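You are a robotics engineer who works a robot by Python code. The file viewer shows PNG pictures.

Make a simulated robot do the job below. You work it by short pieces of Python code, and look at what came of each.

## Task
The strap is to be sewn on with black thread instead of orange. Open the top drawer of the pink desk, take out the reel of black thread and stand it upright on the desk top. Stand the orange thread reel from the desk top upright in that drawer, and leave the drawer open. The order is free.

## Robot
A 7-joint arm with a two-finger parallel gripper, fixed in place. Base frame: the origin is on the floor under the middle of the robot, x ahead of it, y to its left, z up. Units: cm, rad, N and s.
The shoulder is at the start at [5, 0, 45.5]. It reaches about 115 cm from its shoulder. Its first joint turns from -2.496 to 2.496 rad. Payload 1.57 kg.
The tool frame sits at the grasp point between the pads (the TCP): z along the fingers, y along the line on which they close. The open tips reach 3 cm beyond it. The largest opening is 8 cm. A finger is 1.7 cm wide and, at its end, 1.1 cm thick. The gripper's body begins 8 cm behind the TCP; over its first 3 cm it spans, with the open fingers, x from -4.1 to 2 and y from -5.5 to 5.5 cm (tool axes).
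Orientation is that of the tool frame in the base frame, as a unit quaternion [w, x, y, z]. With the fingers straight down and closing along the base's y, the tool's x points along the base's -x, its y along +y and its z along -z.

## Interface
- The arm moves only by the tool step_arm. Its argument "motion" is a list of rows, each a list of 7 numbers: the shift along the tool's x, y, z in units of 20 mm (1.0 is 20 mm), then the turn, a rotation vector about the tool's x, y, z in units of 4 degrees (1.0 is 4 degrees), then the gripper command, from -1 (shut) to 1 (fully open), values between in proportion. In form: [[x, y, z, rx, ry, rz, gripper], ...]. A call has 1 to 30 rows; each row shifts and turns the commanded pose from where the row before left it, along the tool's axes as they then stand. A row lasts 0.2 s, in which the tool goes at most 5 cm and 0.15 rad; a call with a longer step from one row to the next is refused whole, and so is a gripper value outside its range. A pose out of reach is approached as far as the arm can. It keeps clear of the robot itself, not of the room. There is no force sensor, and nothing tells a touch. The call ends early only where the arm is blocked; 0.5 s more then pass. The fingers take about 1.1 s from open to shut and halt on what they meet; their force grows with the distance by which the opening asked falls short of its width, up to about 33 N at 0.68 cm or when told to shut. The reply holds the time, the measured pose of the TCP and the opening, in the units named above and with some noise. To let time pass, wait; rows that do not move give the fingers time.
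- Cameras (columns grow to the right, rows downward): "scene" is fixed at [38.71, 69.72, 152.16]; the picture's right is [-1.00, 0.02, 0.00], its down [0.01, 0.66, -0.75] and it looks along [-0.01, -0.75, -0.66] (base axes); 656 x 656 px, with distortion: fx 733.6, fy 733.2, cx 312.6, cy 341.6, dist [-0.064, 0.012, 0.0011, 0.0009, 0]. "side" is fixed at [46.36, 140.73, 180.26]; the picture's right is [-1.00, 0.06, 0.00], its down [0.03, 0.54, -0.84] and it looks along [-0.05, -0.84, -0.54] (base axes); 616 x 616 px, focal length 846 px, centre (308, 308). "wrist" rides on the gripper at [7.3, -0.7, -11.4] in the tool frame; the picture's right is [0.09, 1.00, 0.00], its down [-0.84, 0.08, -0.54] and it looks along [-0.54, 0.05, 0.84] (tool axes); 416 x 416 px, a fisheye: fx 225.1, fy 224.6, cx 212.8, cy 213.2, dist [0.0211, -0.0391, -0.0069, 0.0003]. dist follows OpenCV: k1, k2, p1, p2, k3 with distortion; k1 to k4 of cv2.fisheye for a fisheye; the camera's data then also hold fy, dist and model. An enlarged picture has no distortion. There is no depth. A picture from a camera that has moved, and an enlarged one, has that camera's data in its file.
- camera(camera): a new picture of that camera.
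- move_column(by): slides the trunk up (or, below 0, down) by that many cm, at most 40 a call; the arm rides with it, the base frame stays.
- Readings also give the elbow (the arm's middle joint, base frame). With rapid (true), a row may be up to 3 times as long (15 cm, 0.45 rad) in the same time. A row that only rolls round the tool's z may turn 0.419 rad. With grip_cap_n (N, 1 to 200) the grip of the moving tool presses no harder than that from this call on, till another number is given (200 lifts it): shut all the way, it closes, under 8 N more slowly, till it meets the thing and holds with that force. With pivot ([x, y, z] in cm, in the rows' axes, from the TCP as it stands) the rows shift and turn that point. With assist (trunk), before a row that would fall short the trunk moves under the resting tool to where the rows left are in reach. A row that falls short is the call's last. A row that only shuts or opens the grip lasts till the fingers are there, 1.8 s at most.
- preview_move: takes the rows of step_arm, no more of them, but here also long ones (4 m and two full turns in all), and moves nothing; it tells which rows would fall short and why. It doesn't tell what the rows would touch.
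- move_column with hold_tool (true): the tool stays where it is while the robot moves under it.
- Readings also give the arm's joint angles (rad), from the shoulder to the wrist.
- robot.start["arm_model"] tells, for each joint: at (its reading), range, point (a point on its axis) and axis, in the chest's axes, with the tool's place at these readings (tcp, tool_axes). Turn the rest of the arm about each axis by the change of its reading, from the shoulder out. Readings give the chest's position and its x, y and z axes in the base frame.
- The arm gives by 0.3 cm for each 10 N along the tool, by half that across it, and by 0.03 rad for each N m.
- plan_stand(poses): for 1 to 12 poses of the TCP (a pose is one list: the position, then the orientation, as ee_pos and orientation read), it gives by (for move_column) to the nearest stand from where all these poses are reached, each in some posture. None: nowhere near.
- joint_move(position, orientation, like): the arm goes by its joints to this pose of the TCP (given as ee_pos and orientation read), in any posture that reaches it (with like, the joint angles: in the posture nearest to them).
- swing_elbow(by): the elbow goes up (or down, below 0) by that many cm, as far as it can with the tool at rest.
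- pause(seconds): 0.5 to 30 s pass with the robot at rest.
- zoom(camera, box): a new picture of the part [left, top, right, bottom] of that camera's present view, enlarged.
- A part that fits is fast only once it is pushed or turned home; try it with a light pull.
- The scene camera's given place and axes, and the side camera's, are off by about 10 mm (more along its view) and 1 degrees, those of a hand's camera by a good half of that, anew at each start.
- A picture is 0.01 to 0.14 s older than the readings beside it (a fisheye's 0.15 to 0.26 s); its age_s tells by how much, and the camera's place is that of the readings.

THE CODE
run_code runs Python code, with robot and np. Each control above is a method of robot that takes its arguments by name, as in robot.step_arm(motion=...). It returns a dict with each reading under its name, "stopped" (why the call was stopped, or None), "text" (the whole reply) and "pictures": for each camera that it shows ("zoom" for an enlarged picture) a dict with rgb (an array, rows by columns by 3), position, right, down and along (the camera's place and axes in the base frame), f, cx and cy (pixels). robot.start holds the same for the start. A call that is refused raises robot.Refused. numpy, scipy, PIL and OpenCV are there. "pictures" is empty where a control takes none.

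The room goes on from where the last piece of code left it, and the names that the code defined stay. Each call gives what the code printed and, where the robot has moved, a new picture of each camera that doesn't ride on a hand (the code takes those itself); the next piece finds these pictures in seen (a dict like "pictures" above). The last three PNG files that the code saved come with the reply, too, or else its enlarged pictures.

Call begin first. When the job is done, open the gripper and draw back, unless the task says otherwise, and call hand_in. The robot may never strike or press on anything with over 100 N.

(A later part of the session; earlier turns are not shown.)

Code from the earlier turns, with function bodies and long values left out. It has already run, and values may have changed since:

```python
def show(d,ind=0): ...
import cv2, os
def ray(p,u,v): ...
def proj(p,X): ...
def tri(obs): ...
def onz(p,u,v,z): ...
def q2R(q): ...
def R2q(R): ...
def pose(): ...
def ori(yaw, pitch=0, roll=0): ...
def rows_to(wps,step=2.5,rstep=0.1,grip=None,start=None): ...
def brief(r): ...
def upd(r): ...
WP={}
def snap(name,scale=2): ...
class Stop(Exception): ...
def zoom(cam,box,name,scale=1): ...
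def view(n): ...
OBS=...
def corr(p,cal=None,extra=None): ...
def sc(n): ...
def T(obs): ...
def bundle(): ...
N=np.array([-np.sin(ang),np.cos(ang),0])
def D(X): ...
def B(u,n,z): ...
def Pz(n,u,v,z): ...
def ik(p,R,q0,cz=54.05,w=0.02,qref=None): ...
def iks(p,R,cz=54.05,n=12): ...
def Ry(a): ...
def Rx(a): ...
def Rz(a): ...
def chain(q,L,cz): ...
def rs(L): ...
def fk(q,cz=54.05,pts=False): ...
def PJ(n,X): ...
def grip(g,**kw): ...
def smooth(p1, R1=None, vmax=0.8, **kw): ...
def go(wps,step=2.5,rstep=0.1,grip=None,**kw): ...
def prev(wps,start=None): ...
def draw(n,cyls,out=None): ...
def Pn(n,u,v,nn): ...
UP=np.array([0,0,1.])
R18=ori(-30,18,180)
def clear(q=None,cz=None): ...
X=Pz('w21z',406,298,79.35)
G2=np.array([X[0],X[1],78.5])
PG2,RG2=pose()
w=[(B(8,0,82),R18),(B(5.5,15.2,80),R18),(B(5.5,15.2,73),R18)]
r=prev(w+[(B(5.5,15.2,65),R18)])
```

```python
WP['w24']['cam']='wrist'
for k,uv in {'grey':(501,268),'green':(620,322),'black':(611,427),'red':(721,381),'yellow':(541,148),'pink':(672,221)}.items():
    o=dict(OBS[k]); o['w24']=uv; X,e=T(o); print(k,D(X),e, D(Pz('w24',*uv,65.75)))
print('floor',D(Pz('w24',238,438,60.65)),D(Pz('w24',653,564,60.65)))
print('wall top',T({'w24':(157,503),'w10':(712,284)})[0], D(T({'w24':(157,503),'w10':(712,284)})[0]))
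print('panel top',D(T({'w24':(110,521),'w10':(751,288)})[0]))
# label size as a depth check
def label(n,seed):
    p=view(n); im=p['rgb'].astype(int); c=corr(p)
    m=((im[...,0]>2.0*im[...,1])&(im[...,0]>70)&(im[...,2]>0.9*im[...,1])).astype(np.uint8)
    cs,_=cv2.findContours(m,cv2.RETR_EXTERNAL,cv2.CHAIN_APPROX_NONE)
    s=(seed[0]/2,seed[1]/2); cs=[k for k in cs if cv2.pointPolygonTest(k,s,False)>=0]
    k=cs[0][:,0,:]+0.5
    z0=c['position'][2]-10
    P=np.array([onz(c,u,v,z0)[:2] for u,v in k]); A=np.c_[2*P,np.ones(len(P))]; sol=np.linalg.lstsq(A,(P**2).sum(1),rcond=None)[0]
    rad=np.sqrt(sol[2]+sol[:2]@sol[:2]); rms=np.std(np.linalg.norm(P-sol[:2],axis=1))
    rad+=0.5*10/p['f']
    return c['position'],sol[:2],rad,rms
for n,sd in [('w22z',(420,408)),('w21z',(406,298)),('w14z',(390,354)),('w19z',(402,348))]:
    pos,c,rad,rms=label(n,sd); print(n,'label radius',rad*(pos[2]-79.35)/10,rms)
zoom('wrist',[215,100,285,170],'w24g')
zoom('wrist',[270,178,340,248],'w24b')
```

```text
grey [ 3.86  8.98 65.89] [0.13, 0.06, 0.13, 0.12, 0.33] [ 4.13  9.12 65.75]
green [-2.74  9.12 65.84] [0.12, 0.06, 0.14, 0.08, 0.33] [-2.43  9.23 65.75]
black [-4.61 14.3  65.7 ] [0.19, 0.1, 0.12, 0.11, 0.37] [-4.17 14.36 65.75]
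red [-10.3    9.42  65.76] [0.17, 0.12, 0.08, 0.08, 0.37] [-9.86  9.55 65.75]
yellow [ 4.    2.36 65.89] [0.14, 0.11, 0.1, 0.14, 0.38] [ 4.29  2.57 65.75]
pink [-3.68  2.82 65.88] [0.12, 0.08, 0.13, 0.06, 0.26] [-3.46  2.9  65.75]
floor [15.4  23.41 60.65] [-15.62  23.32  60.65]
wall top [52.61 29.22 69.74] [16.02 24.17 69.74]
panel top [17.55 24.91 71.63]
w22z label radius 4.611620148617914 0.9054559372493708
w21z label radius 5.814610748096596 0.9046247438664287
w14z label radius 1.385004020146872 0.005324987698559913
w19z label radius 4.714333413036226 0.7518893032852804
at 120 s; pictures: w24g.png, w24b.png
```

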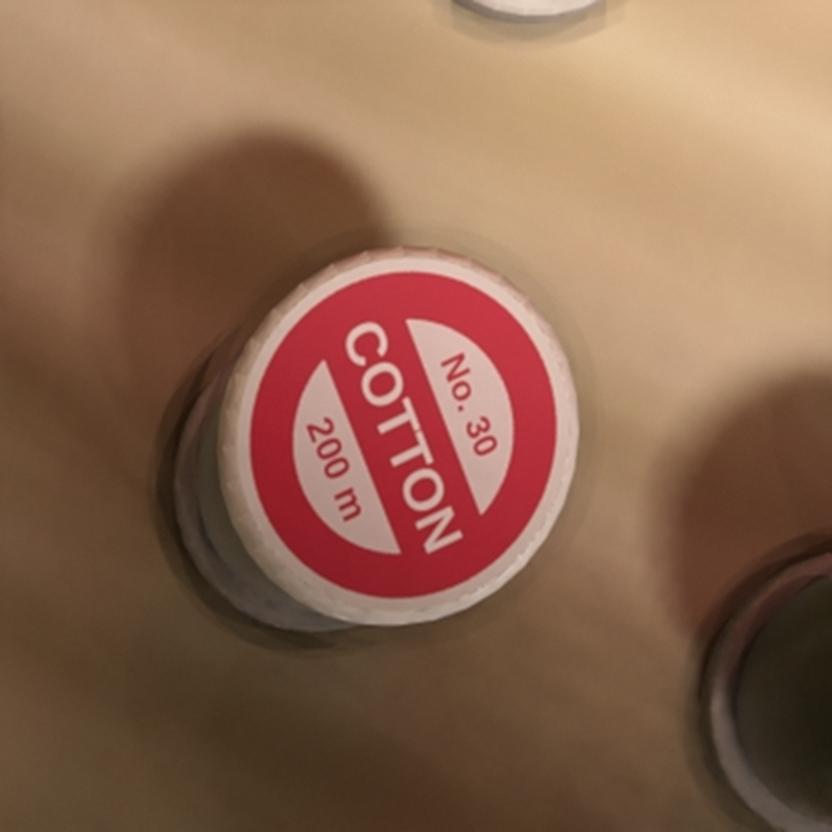

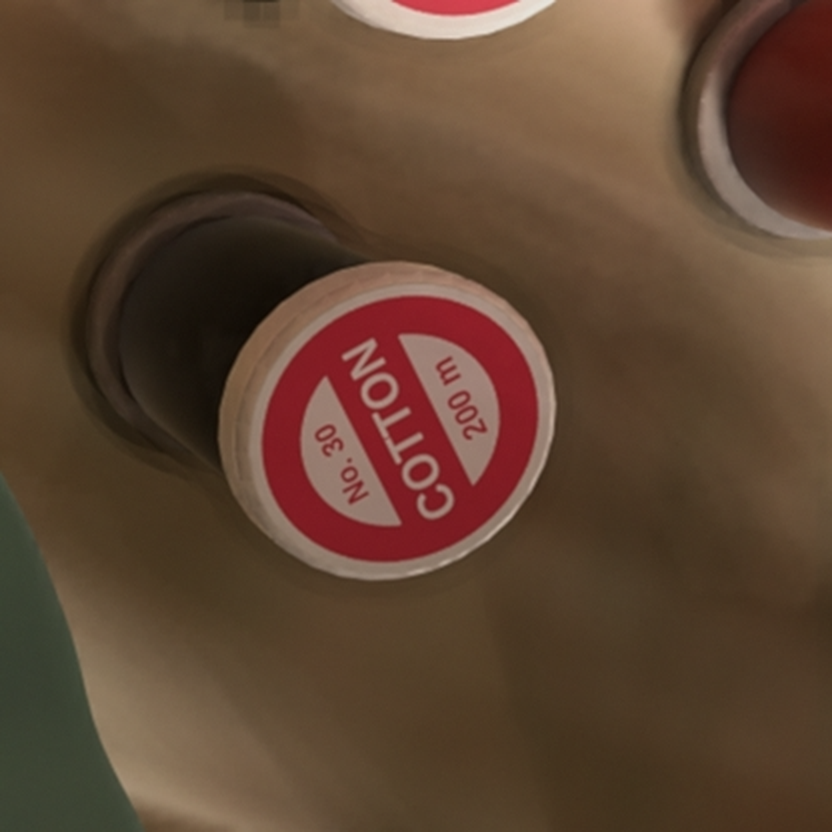

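```python
def label(n,seed):
    p=view(n); im=p['rgb'].astype(int); c=corr(p)
    m=((im[...,0]>2.0*im[...,1])&(im[...,0]>70)&(im[...,2]>0.9*im[...,1])).astype(np.uint8)
    cs,_=cv2.findContours(m,cv2.RETR_LIST,cv2.CHAIN_APPROX_NONE)
    s=(seed[0]/2,seed[1]/2); cs=[k for k in cs if cv2.pointPolygonTest(k,s,False)>=0]
    best=None; z0=c['position'][2]-10
    for k in cs:
        k=k[:,0,:]+0.5
        if len(k)<100: continue
        P=np.array([onz(c,u,v,z0)[:2] for u,v in k]); A=np.c_[2*P,np.ones(len(P))]; sol=np.linalg.lstsq(A,(P**2).sum(1),rcond=None)[0]
        rad=np.sqrt(sol[2]+sol[:2]@sol[:2]); rms=np.std(np.linalg.norm(P-sol[:2],axis=1))
        if rms<0.03 and (best is None or rad<best[2]): best=(c['position'],sol[:2],rad+0.5*10/p['f'],rms)
    return best
for n,sd in [('w22z',(420,408)),('w21z',(406,298)),('w14z',(390,354)),('w19z',(402,348)),('w13z',(437,259))]:
    b=label(n,sd)
    if b: pos,c,rad,rms=b; print(n,'label radius',rad*(pos[2]-79.35)/10,rms)
def top_from_label(n,sd,LR=1.385):
    pos,c,rad,rms=label(n,sd); k=LR/rad
    return np.array([*(pos[:2]+(c-pos[:2])*k),pos[2]-10*k])
for n,sd in [('w24g',(403,434)),('w24b',(400,428)),('w11b',(416,657))]:
    print(n,D(top_from_label(n,sd)))
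smooth(B(5.5,15.2,66.2),R18,vmax=0.8)
upd(robot.pause(seconds=0.5)); print(clear())
snap('w25')
zoom('wrist',[220,70,310,160],'w25g')
zoom('scene',[160,470,280,590],'z25')
```

```text
w22z label radius 1.3754300252009095 0.005087538311859512
w21z label radius 1.3829707839194205 0.004484795624993286
w14z label radius 1.385004020146872 0.005324987698559913
w19z label radius 1.3689428492436186 0.0054080635822146336
w13z label radius 1.355927024930092 0.009940617587590664
w24g [ 4.04  9.04 65.7 ]
w24b [-4.37 14.42 65.71]
w11b [-4.68 14.28 65.86]
t 122.9 pos [51.39, 15.5, 66.12] q [0.039, 0.955, -0.254, 0.15] open 3.18 J [-0.487, 0.063, 0.01, 0.438, -0.326, 0.349, -1.998] elb [25.9, 10.37, 102.43] trunk [-20.5, 0.5]  
  err [-0.07  0.06 -0.08] [-0.16  0.17  0.19]
t 123.4 pos [51.37, 15.49, 66.12] q [0.04, 0.955, -0.254, 0.15] open 3.18 J [-0.487, 0.063, 0.01, 0.438, -0.326, 0.349, -1.998] elb [25.9, 10.37, 102.43] trunk [-20.5, 0.5]  
{'drawer': (15.1, array([ 3.8, 21.5, 86.7])), 'desk': (22.4, array([ 3.8, 21.5, 86.7]))}
at 123 s; pictures: scene, side, w25.png, w25g.png, z25.png
```

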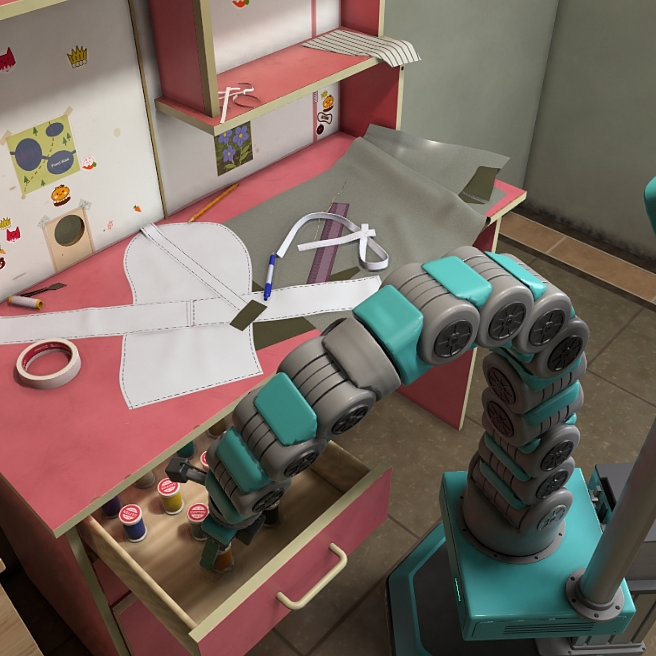

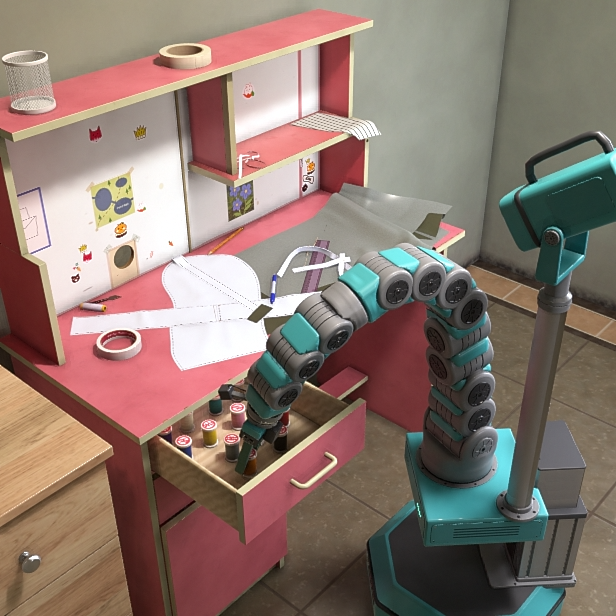

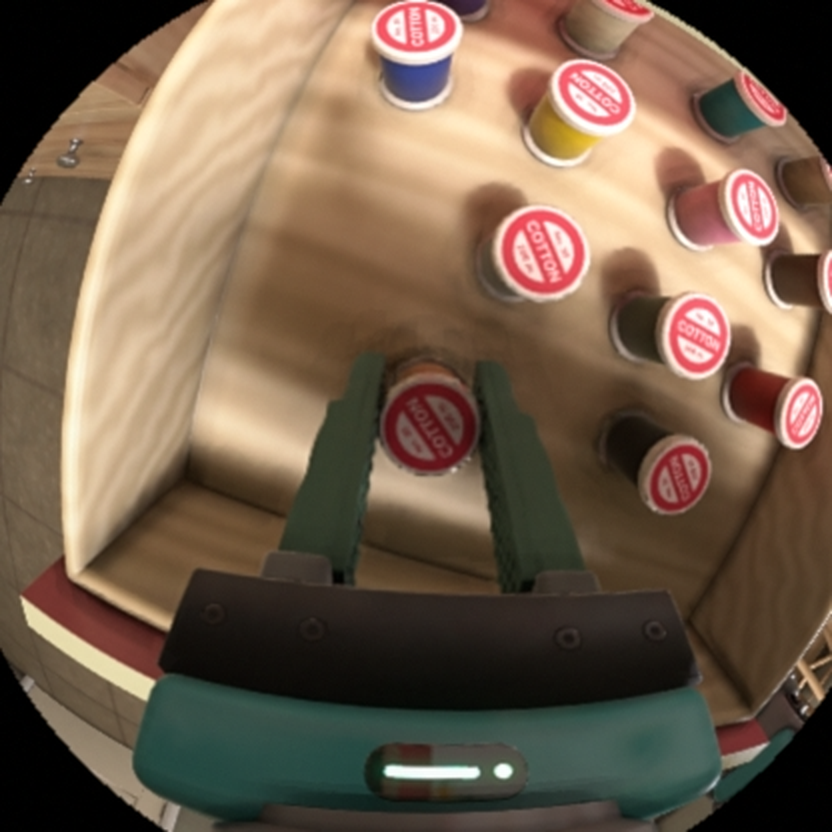

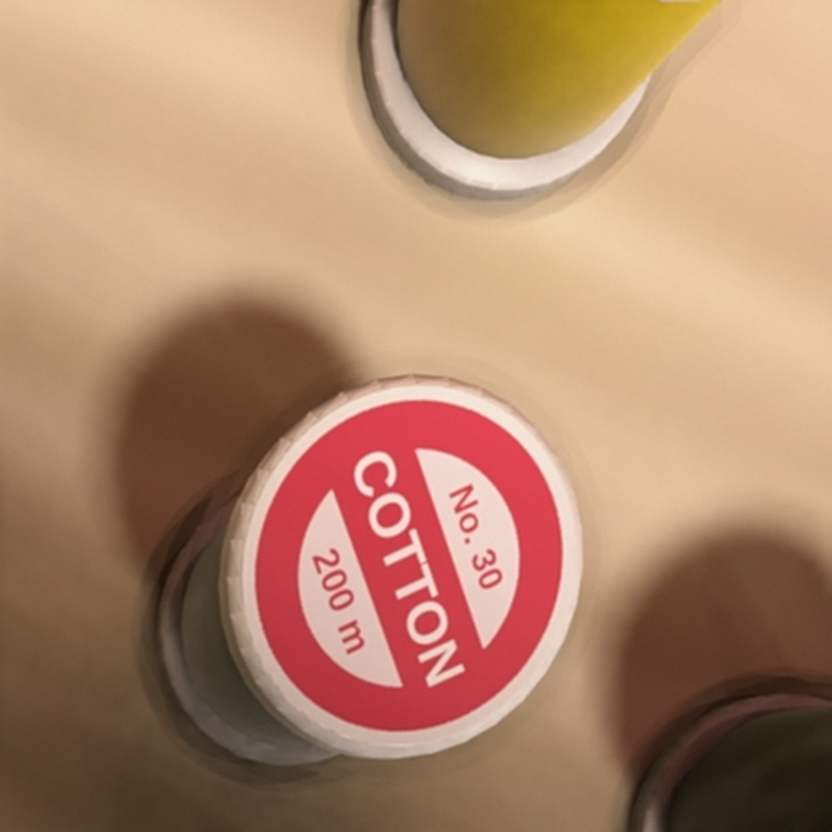

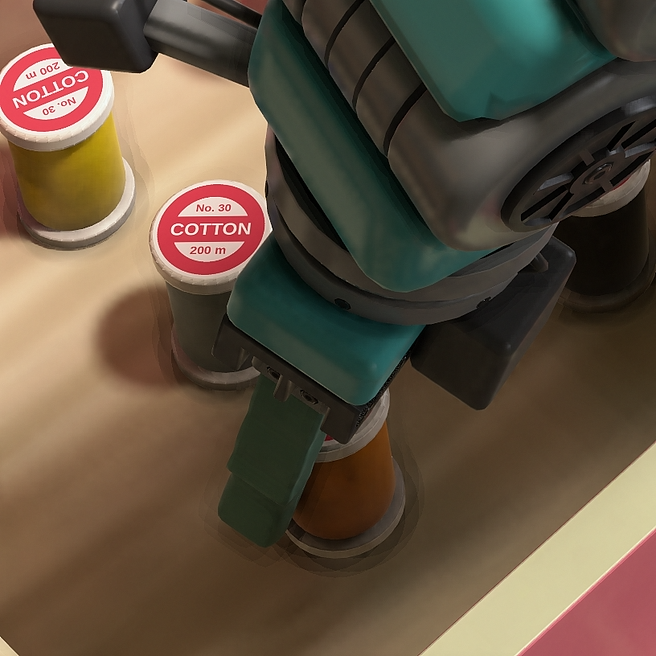

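```python
tg=top_from_label('w25g',(408,566),1.38); print(D(tg))
zt=PG2[2]-(79.35-np.clip(tg[2],65.6,65.85)); print(zt)
go([(B(5.5,15.2,zt-0.02),R18)],step=0.25)
upd(robot.pause(seconds=0.5))
zoom('wrist',[140,140,290,290],'w26z')
grip(0.0)
grip(0.3)
upd(robot.pause(seconds=0.7))
zoom('wrist',[140,140,290,290],'w27z')
zoom('scene',[160,470,280,590],'z27')
```

```text
[ 4.04  8.88 65.75]
64.9855417964112
t 124.7 pos [51.63, 15.56, 64.97] q [0.04, 0.955, -0.254, 0.15] open 3.18 J [-0.482, 0.066, 0.009, 0.445, -0.328, 0.337, -1.991] elb [26.1, 10.61, 101.82] trunk [-20.5, 0.5]  
  err [0.17 0.12 0.  ] [-0.05  0.14  0.2 ]
t 125.2 pos [51.64, 15.56, 64.97] q [0.039, 0.955, -0.254, 0.15] open 3.18 J [-0.482, 0.066, 0.009, 0.445, -0.328, 0.337, -1.99] elb [26.1, 10.61, 101.82] trunk [-20.5, 0.5]  
t 125.9 pos [51.47, 15.4, 64.99] q [0.041, 0.954, -0.257, 0.15] open 4.04 J [-0.48, 0.066, 0.007, 0.447, -0.325, 0.337, -1.984] elb [25.87, 10.46, 101.63] trunk [-20.5, 0.5]  
t 126.8 pos [51.5, 15.44, 65.01] q [0.041, 0.954, -0.256, 0.15] open 5.21 J [-0.482, 0.066, 0.007, 0.445, -0.325, 0.337, -1.984] elb [26.02, 10.58, 101.62] trunk [-20.5, 0.5]  
t 127.5 pos [51.5, 15.44, 65.01] q [0.041, 0.954, -0.256, 0.15] open 5.21 J [-0.482, 0.066, 0.007, 0.445, -0.325, 0.337, -1.984] elb [26.02, 10.58, 101.62] trunk [-20.5, 0.5]
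at 128 s; pictures: scene, side, w26z.png, w27z.png, z27.png
```

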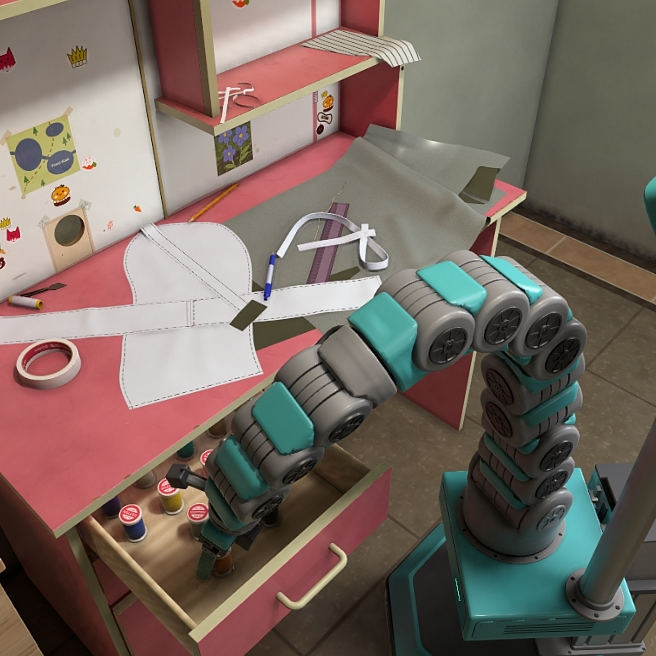

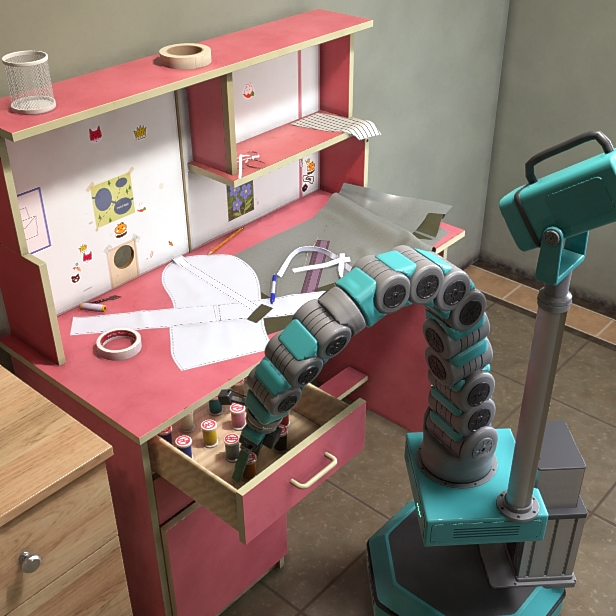

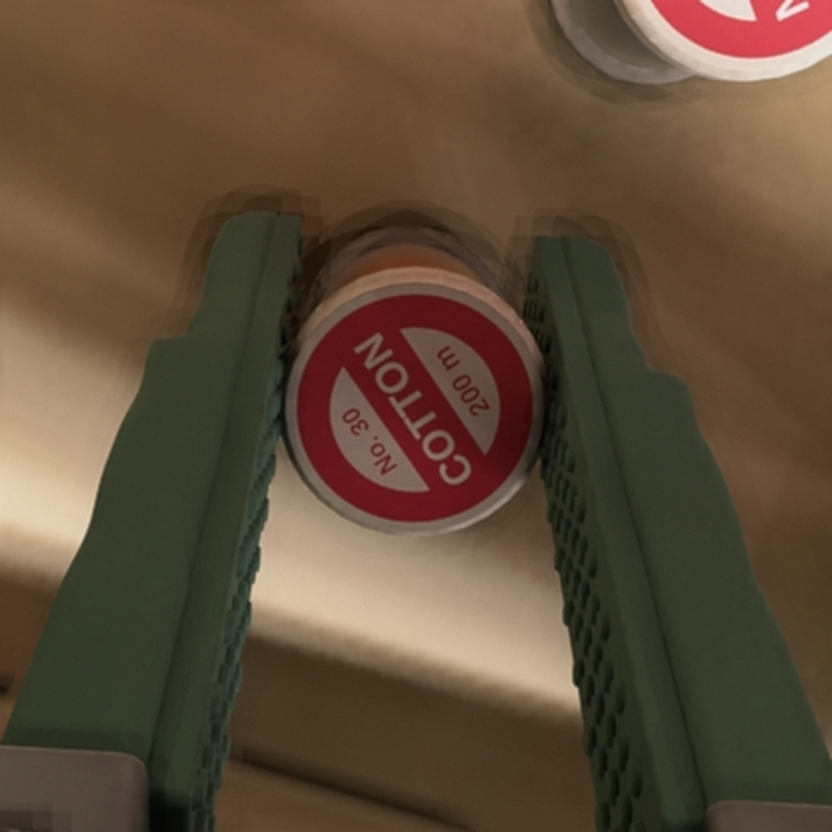

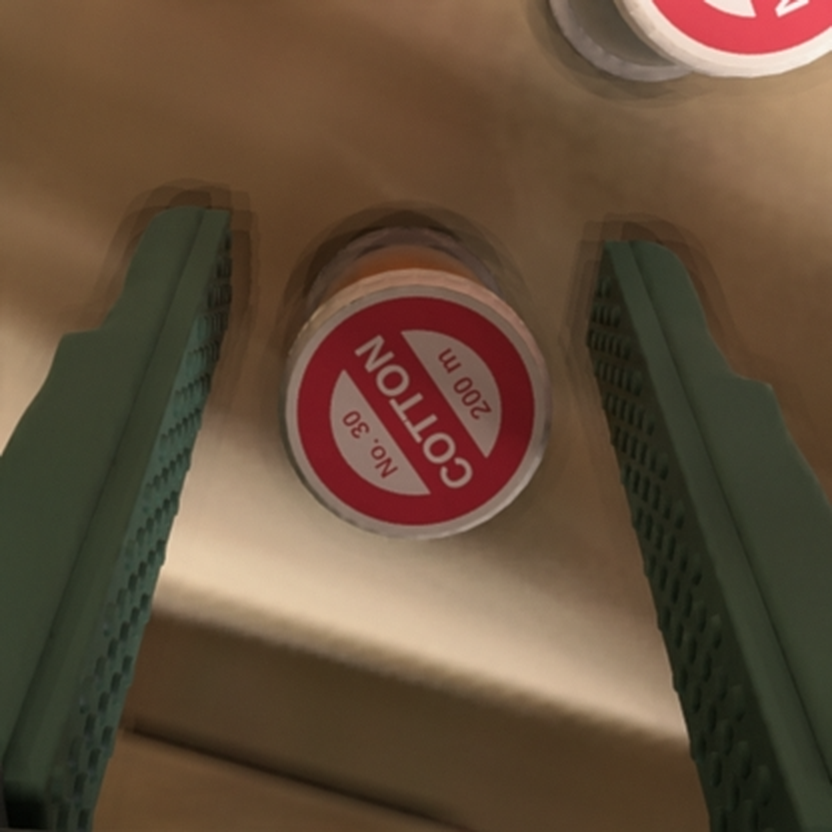

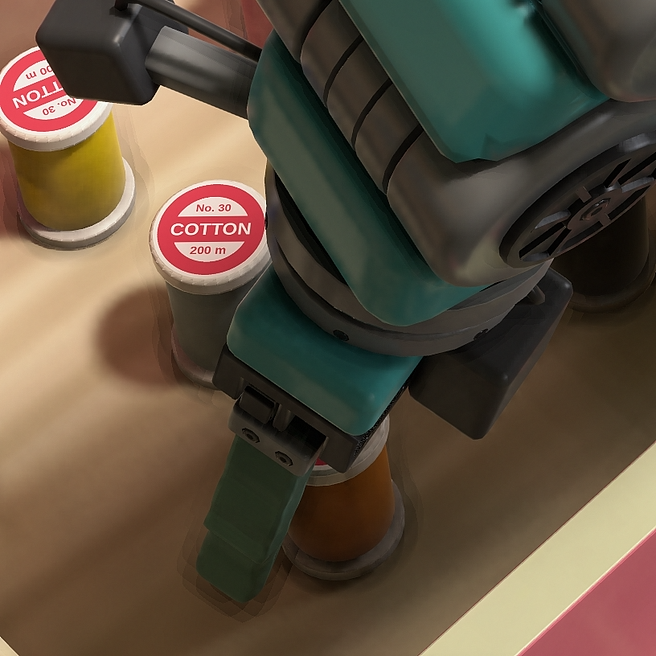

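```python
RB=ori(-38,18,180)
w=[(B(5.5,15.4,71),R18),(B(-4.5,14.6,71),RB)]
r=prev(w+[(B(-4.5,14.3,65),RB)]); assert 'every row' in r['text']
go(w[:1],step=1.0)
go(w[1:],step=1.5)
upd(robot.pause(seconds=0.5)); print(clear())
snap('w28')
zoom('wrist',[140,110,290,260],'w28z')
```

```text
11 rows: every row is in reach
t 129.2 pos [51.36, 15.54, 70.92] q [0.041, 0.953, -0.257, 0.153] open 5.21 J [-0.51, 0.054, 0.021, 0.405, -0.333, 0.401, -2.021] elb [24.43, 9.56, 104.47] trunk [-20.5, 0.5]  
  err [ 0.04 -0.04 -0.08] [ 0.03 -0.23 -0.18]
t 131.1 pos [44.78, 7.96, 70.82] q [0.048, 0.934, -0.321, 0.15] open 5.21 J [-0.4, -0.019, 0.009, 0.478, -0.318, 0.38, -1.967] elb [17.83, 4.85, 105.33] trunk [-20.5, 0.5]  
  err [-0.01 -0.01 -0.18] [-0.4  -0.12  0.  ]
t 131.6 pos [44.78, 7.96, 70.82] q [0.048, 0.934, -0.321, 0.149] open 5.21 J [-0.4, -0.019, 0.009, 0.478, -0.318, 0.38, -1.967] elb [17.93, 4.91, 105.64] trunk [-20.5, 0.5]  
{'drawer': (19.8, array([-5.6, 21.1, 91.4])), 'desk': (24.9, array([-5.6, 21.1, 91.4]))}
at 132 s; pictures: scene, side, w28.png, w28z.png
```

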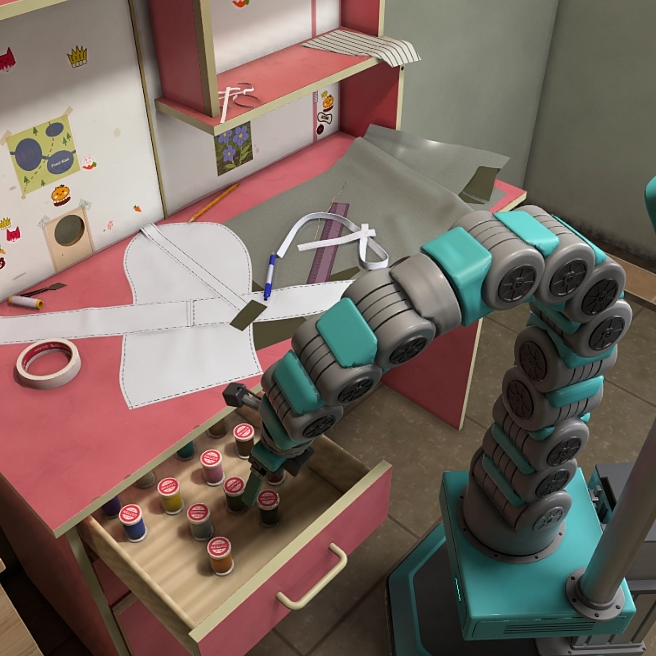

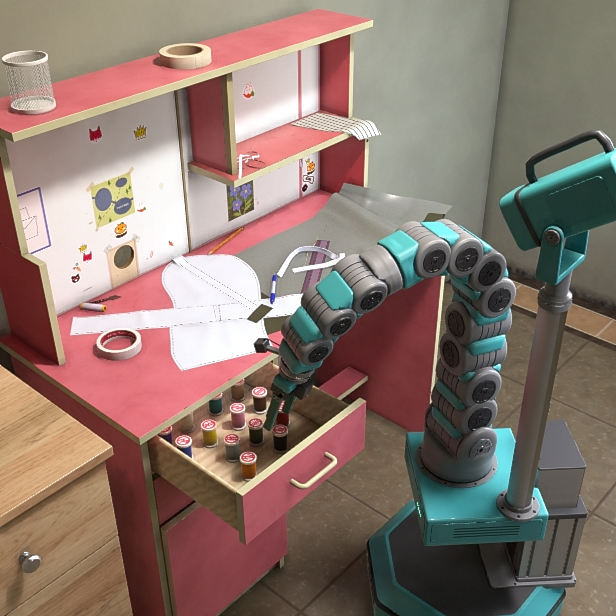

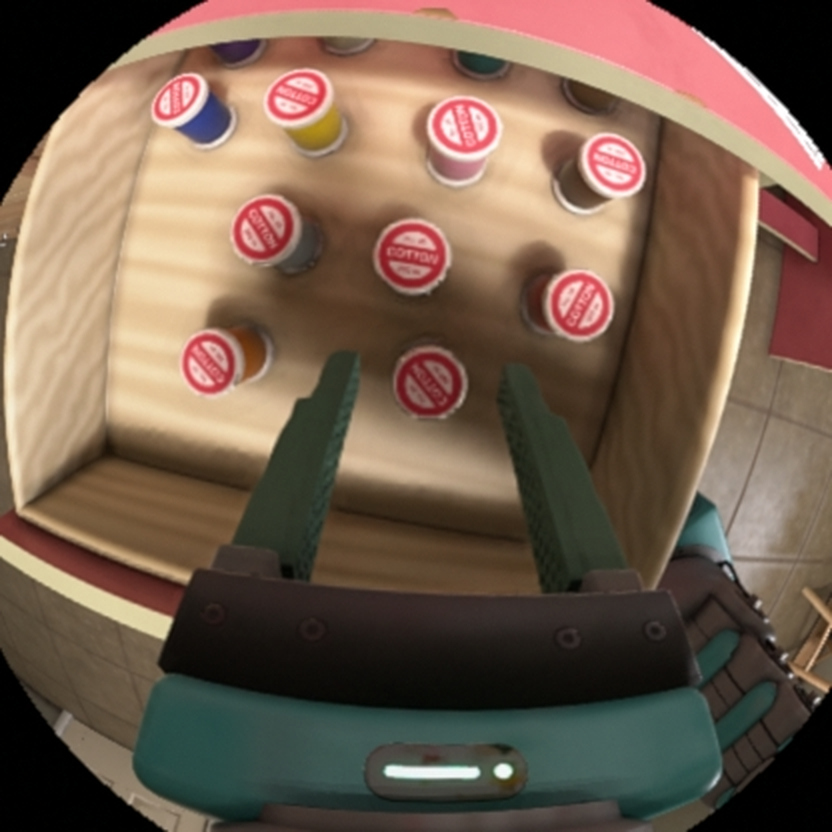

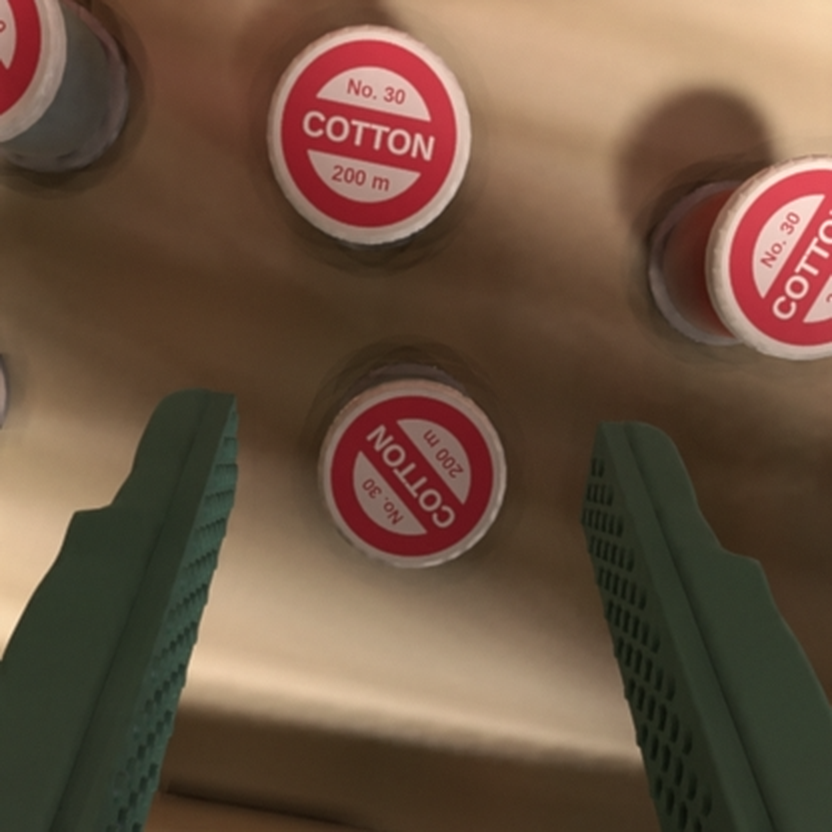

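```python
XB=top_from_label('w28z',(412,475),1.38); print(D(XB), D(Pz('w28z',412,475,65.75)))
XB=Pz('w28z',412,475,65.75)
G3=np.array([XB[0],XB[1],65.0])
go([(G3+2.0*UP,RB)],step=0.9)
go([(G3,RB)],step=0.5)
upd(robot.pause(seconds=0.5)); print(clear())
zoom('wrist',[140,140,290,290],'w29z')
zoom('side',[240,390,320,470],'z29')
```

```text
[-4.47 14.34 65.96] [-4.47 14.33 65.75]
t 133.1 pos [44.98, 7.84, 67.14] q [0.052, 0.934, -0.32, 0.148] open 5.21 J [-0.387, -0.01, 0.0, 0.504, -0.319, 0.339, -1.941] elb [19.34, 5.93, 104.07] trunk [-20.5, 0.5]  
  err [-0.02  0.04  0.14] [ 0.08 -0.06  0.19]
t 134.3 pos [45.13, 7.72, 65.04] q [0.053, 0.934, -0.32, 0.148] open 5.21 J [-0.379, -0.005, -0.007, 0.518, -0.321, 0.314, -1.927] elb [20.17, 5.96, 103.44] trunk [-20.5, 0.5]  
  err [ 0.13 -0.08  0.04] [ 0.19 -0.09  0.21]
t 134.8 pos [45.13, 7.72, 65.08] q [0.052, 0.934, -0.32, 0.148] open 5.21 J [-0.379, -0.005, -0.005, 0.518, -0.321, 0.314, -1.927] elb [20.17, 5.96, 103.44] trunk [-20.5, 0.5]  
{'drawer': (14.2, array([-5.4, 20.7, 85.8])), 'desk': (21.2, array([-5.4, 20.7, 85.8]))}
at 135 s; pictures: scene, side, w29z.png, z29.png
```

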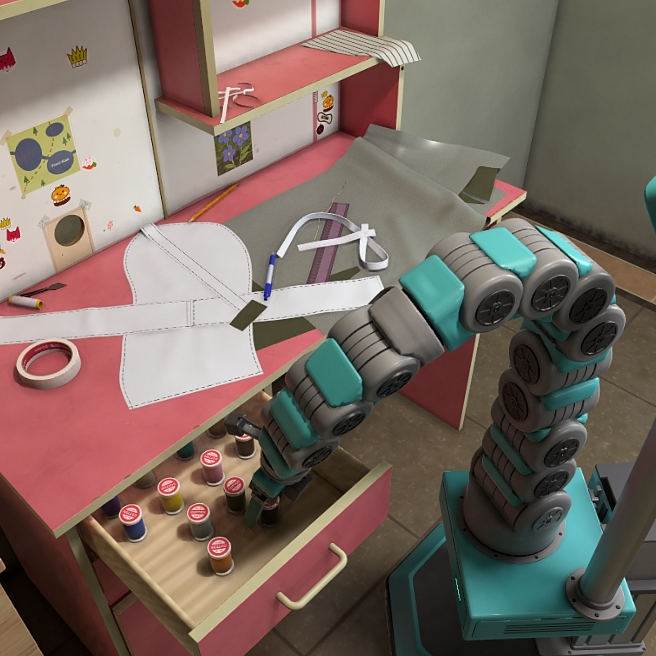

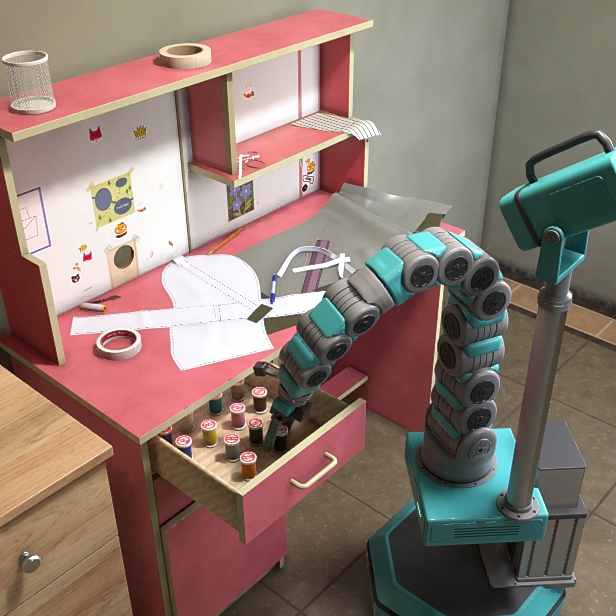

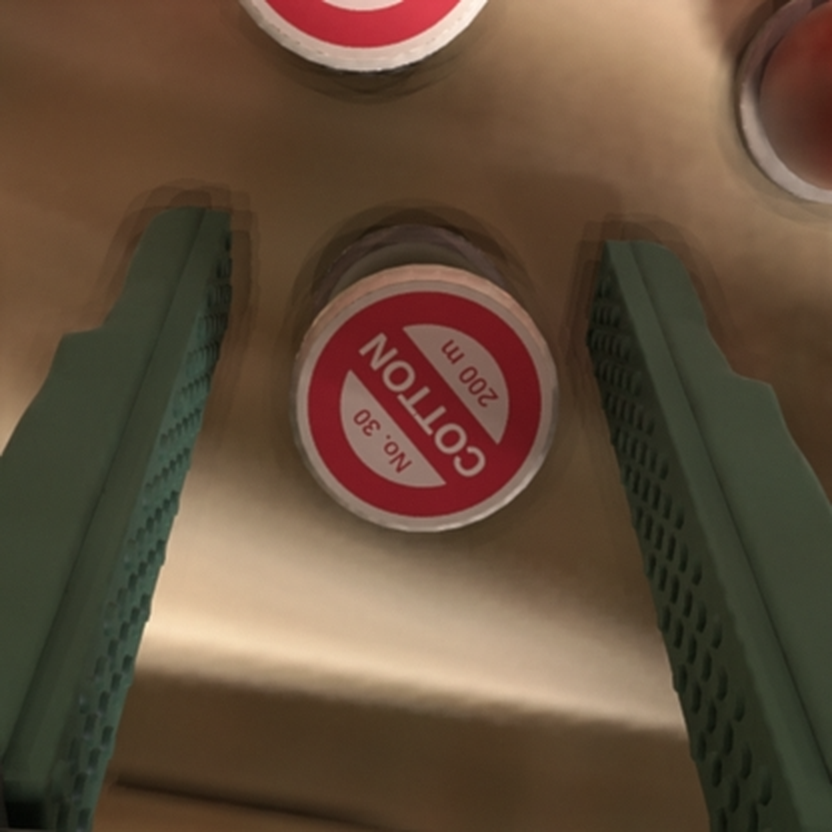

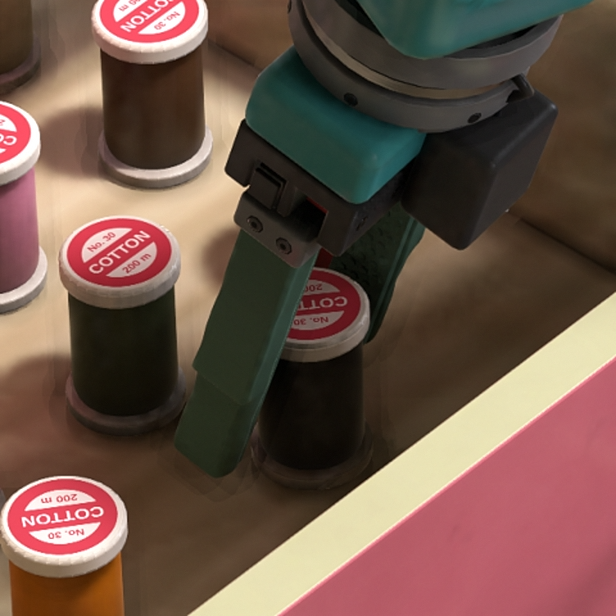

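```python
p,R=pose()
go([(p+0.13*RB[:,1],RB)])
grip(-1,grip_cap_n=15)
upd(robot.pause(seconds=0.6))
PG3,RG3=pose()
zoom('wrist',[140,140,290,290],'w30z')
smooth(G3+8*UP+0.4*N,RB,vmax=0.8)
RF=ori(-22,18,180)
w=[(B(-2,14,81.5),ori(-34,18,180)),(B(8.5,-6.5,81.5),RF)]
r=prev(w+[(B(8.5,-6.5,78.5),RF)]); assert 'every row' in r['text']
go(w,step=1.5)
upd(robot.pause(seconds=0.5)); print(clear())
zoom('wrist',[140,140,290,290],'w31z')
zoom('side',[115,330,195,410],'z31')
```

```text
t 135.4 pos [44.91, 7.62, 65.01] q [0.052, 0.933, -0.325, 0.148] open 5.21 J [-0.38, -0.005, -0.009, 0.518, -0.318, 0.314, -1.92] elb [20.48, 6.44, 103.35] trunk [-20.5, 0.5]  
  err [-0.14  0.   -0.07] [ 0.17 -0.04 -0.38]
t 137.3 pos [44.91, 7.64, 64.97] q [0.053, 0.933, -0.325, 0.146] open 3.23 J [-0.379, -0.003, -0.005, 0.518, -0.319, 0.316, -1.922] elb [20.27, 6.31, 103.23] trunk [-20.5, 0.5]  
t 137.9 pos [44.91, 7.64, 64.96] q [0.053, 0.933, -0.325, 0.146] open 3.23 J [-0.379, -0.003, -0.005, 0.518, -0.319, 0.316, -1.922] elb [20.27, 6.31, 103.23] trunk [-20.5, 0.5]  
t 140.9 pos [44.58, 8.24, 73.05] q [0.05, 0.934, -0.32, 0.15] open 3.23 J [-0.415, -0.021, 0.012, 0.459, -0.319, 0.41, -1.979] elb [17.34, 4.81, 106.2] trunk [-20.5, 0.5]  
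  err [-0.14  0.16  0.05] [-0.2  -0.2   0.14]
16 rows: every row is in reach
t 145.7 pos [69.07, 1.98, 81.41] q [0.03, 0.969, -0.191, 0.152] open 3.23 J [-0.433, 0.201, 0.171, 0.115, -0.456, 0.583, -2.705] elb [37.94, 3.39, 101.7] trunk [-20.5, 0.5]  
  err [ 0.19 -0.18 -0.09] [ 0.1   0.17 -0.29]
t 146.2 pos [69.09, 1.98, 81.4] q [0.03, 0.969, -0.191, 0.152] open 3.23 J [-0.433, 0.201, 0.171, 0.115, -0.456, 0.583, -2.704] elb [38.04, 3.54, 101.41] trunk [-20.5, 0.5]  
{'drawer': (14.9, array([-27.9,  32. ,  80.7])), 'desk': (27.6, array([  5.8,  -0.9, 102. ]))}
at 146 s; pictures: scene, side, w30z.png, w31z.png, z31.png
```

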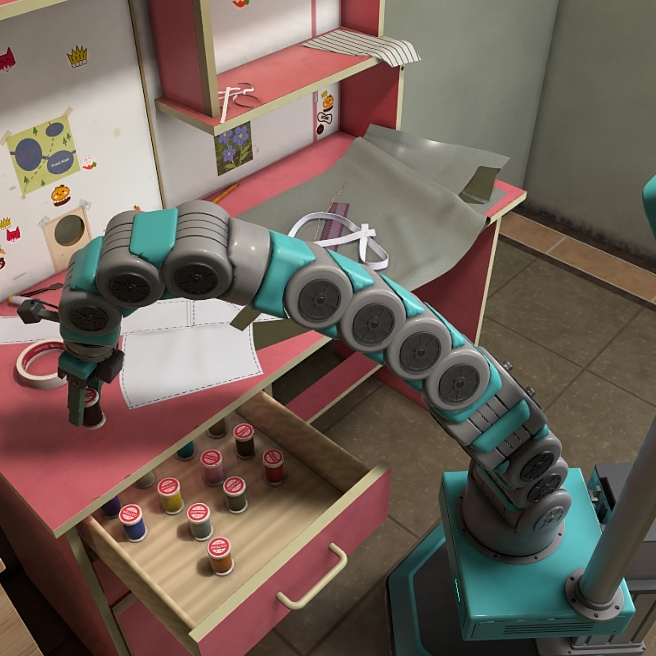

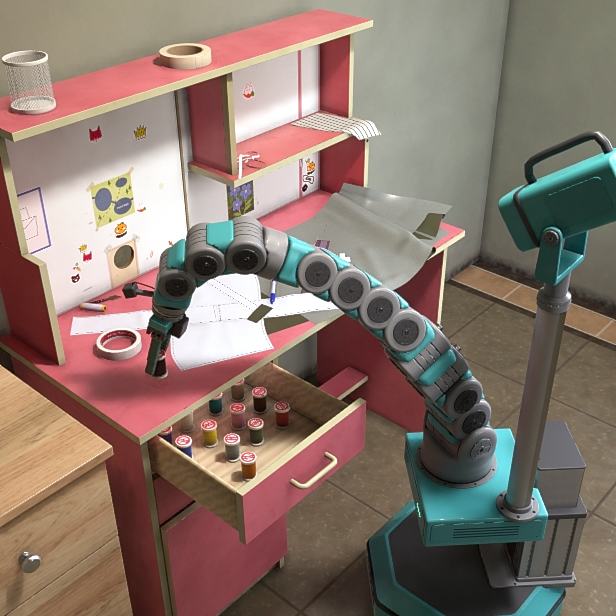

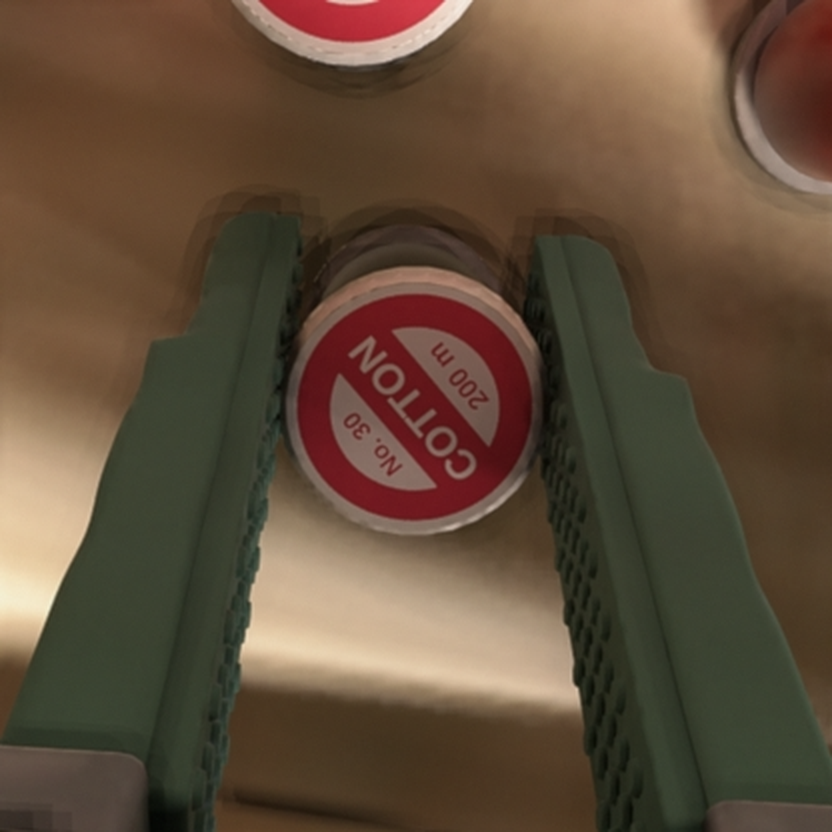

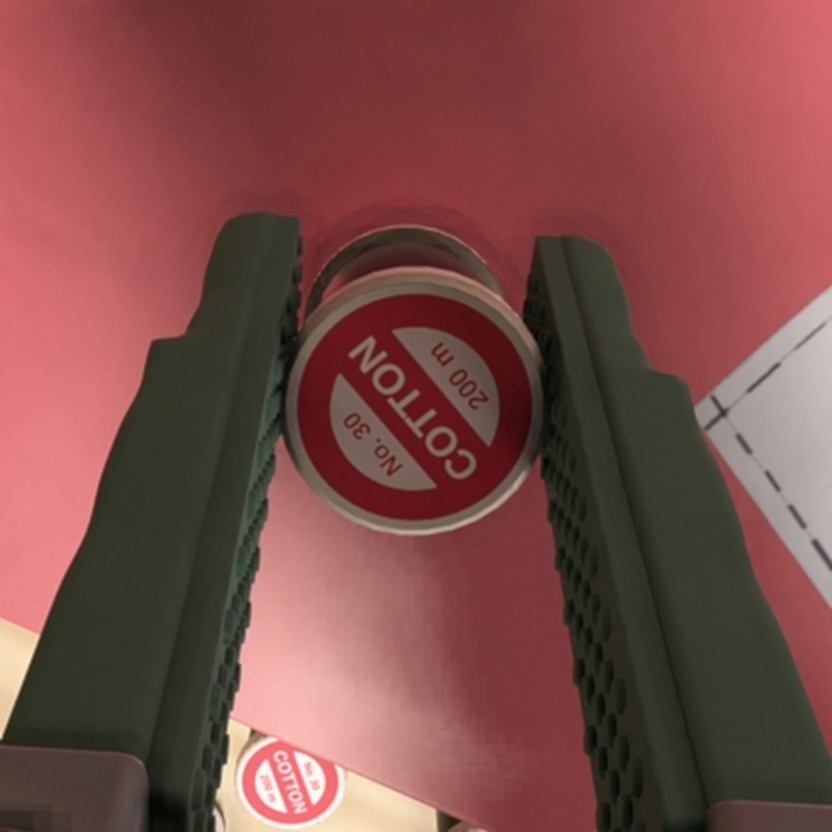

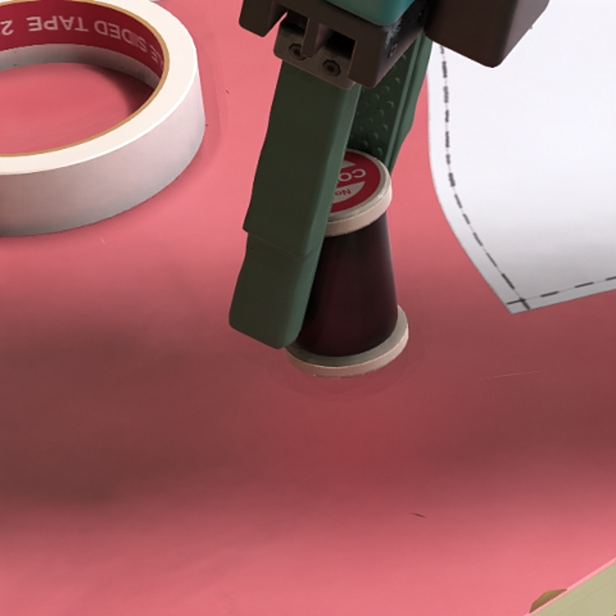

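```python
go([(B(8.5,-6.5,79.4),RF)],step=0.6)
go([(B(8.5,-6.5,78.56),RF)],step=0.25)
upd(robot.pause(seconds=0.5))
zoom('side',[115,330,195,410],'z32')
assert pose()[0][2]<78.8
grip(0.0)
grip(0.6)
upd(robot.pause(seconds=0.7))
zoom('wrist',[140,140,290,290],'w33z')
zoom('side',[115,330,195,410],'z33')
```

```text
t 147.2 pos [68.89, 2.24, 79.35] q [0.031, 0.97, -0.188, 0.151] open 3.23 J [-0.426, 0.188, 0.175, 0.148, -0.461, 0.552, -2.674] elb [37.59, 2.98, 101.51] trunk [-20.5, 0.5]  
  err [ 0.01  0.08 -0.05] [0.17 0.27 0.09]
t 148.3 pos [68.94, 2.07, 78.78] q [0.029, 0.97, -0.186, 0.156] open 3.23 J [-0.421, 0.183, 0.176, 0.164, -0.468, 0.536, -2.66] elb [37.73, 2.73, 101.25] trunk [-20.5, 0.5]  
  err [ 0.06 -0.09  0.22] [-0.19 -0.25  0.26]
t 148.8 pos [68.93, 2.08, 78.77] q [0.029, 0.97, -0.186, 0.156] open 3.23 J [-0.421, 0.183, 0.176, 0.164, -0.468, 0.536, -2.66] elb [37.73, 2.73, 101.25] trunk [-20.5, 0.5]  
t 149.7 pos [68.89, 2.09, 78.77] q [0.026, 0.97, -0.188, 0.154] open 4.01 J [-0.422, 0.183, 0.178, 0.164, -0.464, 0.538, -2.66] elb [37.38, 2.66, 101.15] trunk [-20.5, 0.5]  
t 150.5 pos [68.74, 2.01, 78.68] q [0.027, 0.97, -0.188, 0.154] open 6.41 J [-0.422, 0.183, 0.178, 0.164, -0.464, 0.538, -2.662] elb [37.38, 2.66, 101.15] trunk [-20.5, 0.5]  
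t 151.2 pos [68.73, 2.01, 78.68] q [0.027, 0.97, -0.188, 0.154] open 6.41 J [-0.422, 0.183, 0.178, 0.164, -0.464, 0.538, -2.662] elb [37.38, 2.66, 101.15] trunk [-20.5, 0.5]
at 151 s; pictures: scene, side, z32.png, w33z.png, z33.png
```

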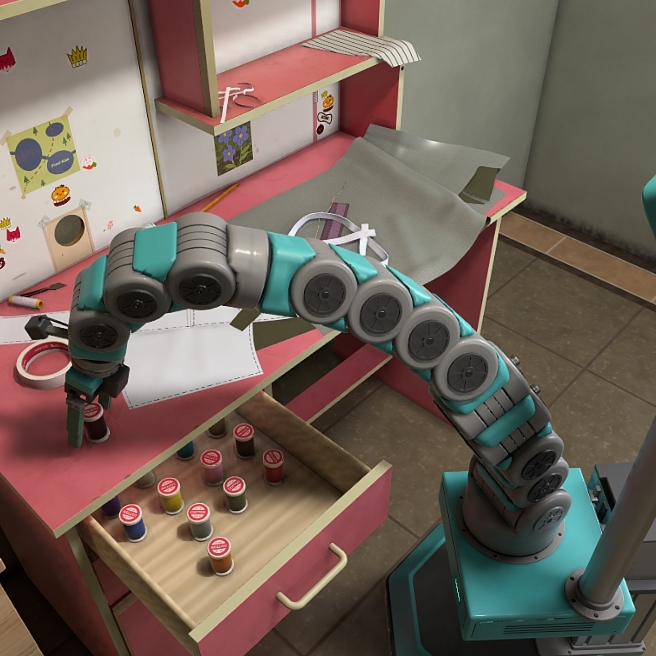

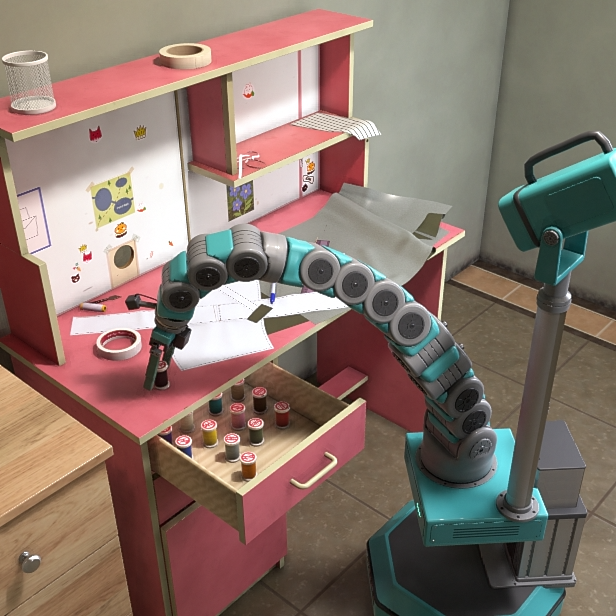

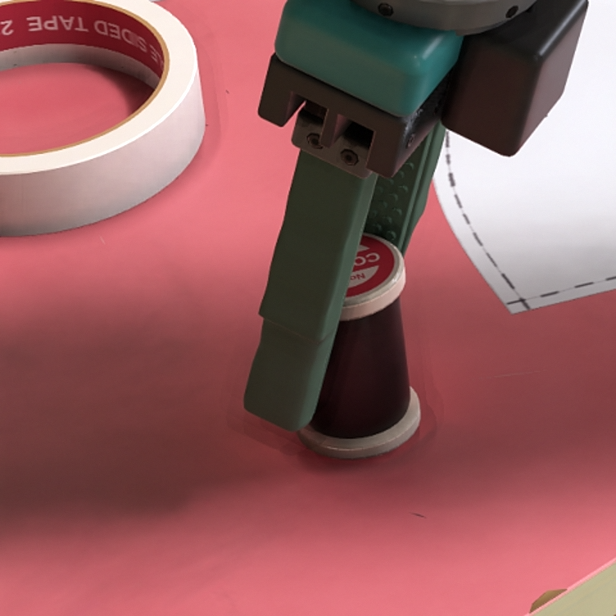

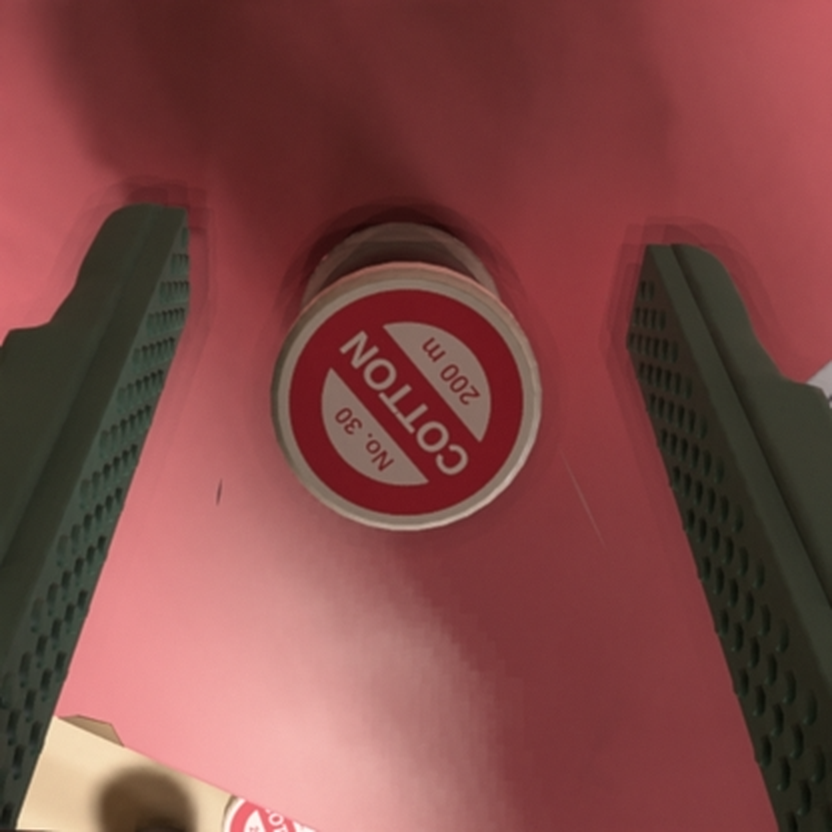

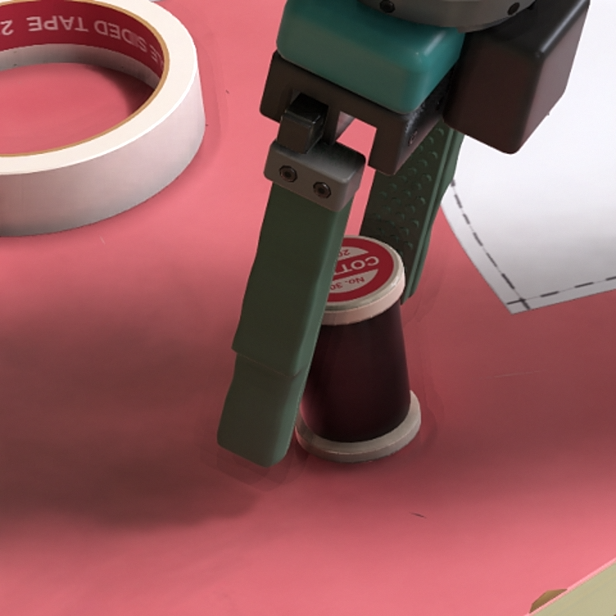

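```python
p,R=pose()
w=[(p-6*RF[:,2],ori(-22,22,180)),(B(2,4,88),ori(-28,30,180)),(B(-12,6,90),ori(-35,30,180))]
r=prev(w); assert 'every row' in r['text']
go(w[:1],step=1.0)
go(w[1:],step=2,grip=1)
upd(robot.pause(seconds=2)); print(clear())
zoom('side',[90,310,340,560],'f1')
zoom('scene',[50,370,310,630],'f2')
zoom('scene',[130,20,530,420],'f3')
```

```text
14 rows: every row is in reach
t 152.8 pos [66.9, 2.96, 84.3] q [0.037, 0.963, -0.185, 0.19] open 6.41 J [-0.415, 0.162, 0.14, 0.155, -0.471, 0.553, -2.648] elb [34.49, 3.71, 103.9] trunk [-20.5, 0.5]  
  err [-0.11  0.26 -0.09] [-0.04 -0.33  0.24]
t 156.8 pos [45.66, -3.62, 89.87] q [0.078, 0.92, -0.293, 0.247] open 8.0 J [-0.305, -0.054, 0.056, 0.358, -0.518, 0.511, -2.29] elb [11.62, -0.71, 109.8] trunk [-20.5, 0.5]  
  err [ 0.13 -0.2  -0.13] [ 0.1  -0.03 -0.31]
t 158.8 pos [45.65, -3.63, 89.87] q [0.078, 0.92, -0.293, 0.247] open 8.0 J [-0.305, -0.056, 0.056, 0.358, -0.518, 0.511, -2.29] elb [11.62, -0.71, 109.8] trunk [-20.5, 0.5]  
{'drawer': (23.4, array([-38.5,  37. ,  58. ])), 'desk': (34.7, array([-39.3,  37.4,  69.4]))}
at 159 s; pictures: scene, side, f1.png, f2.png, f3.png
```

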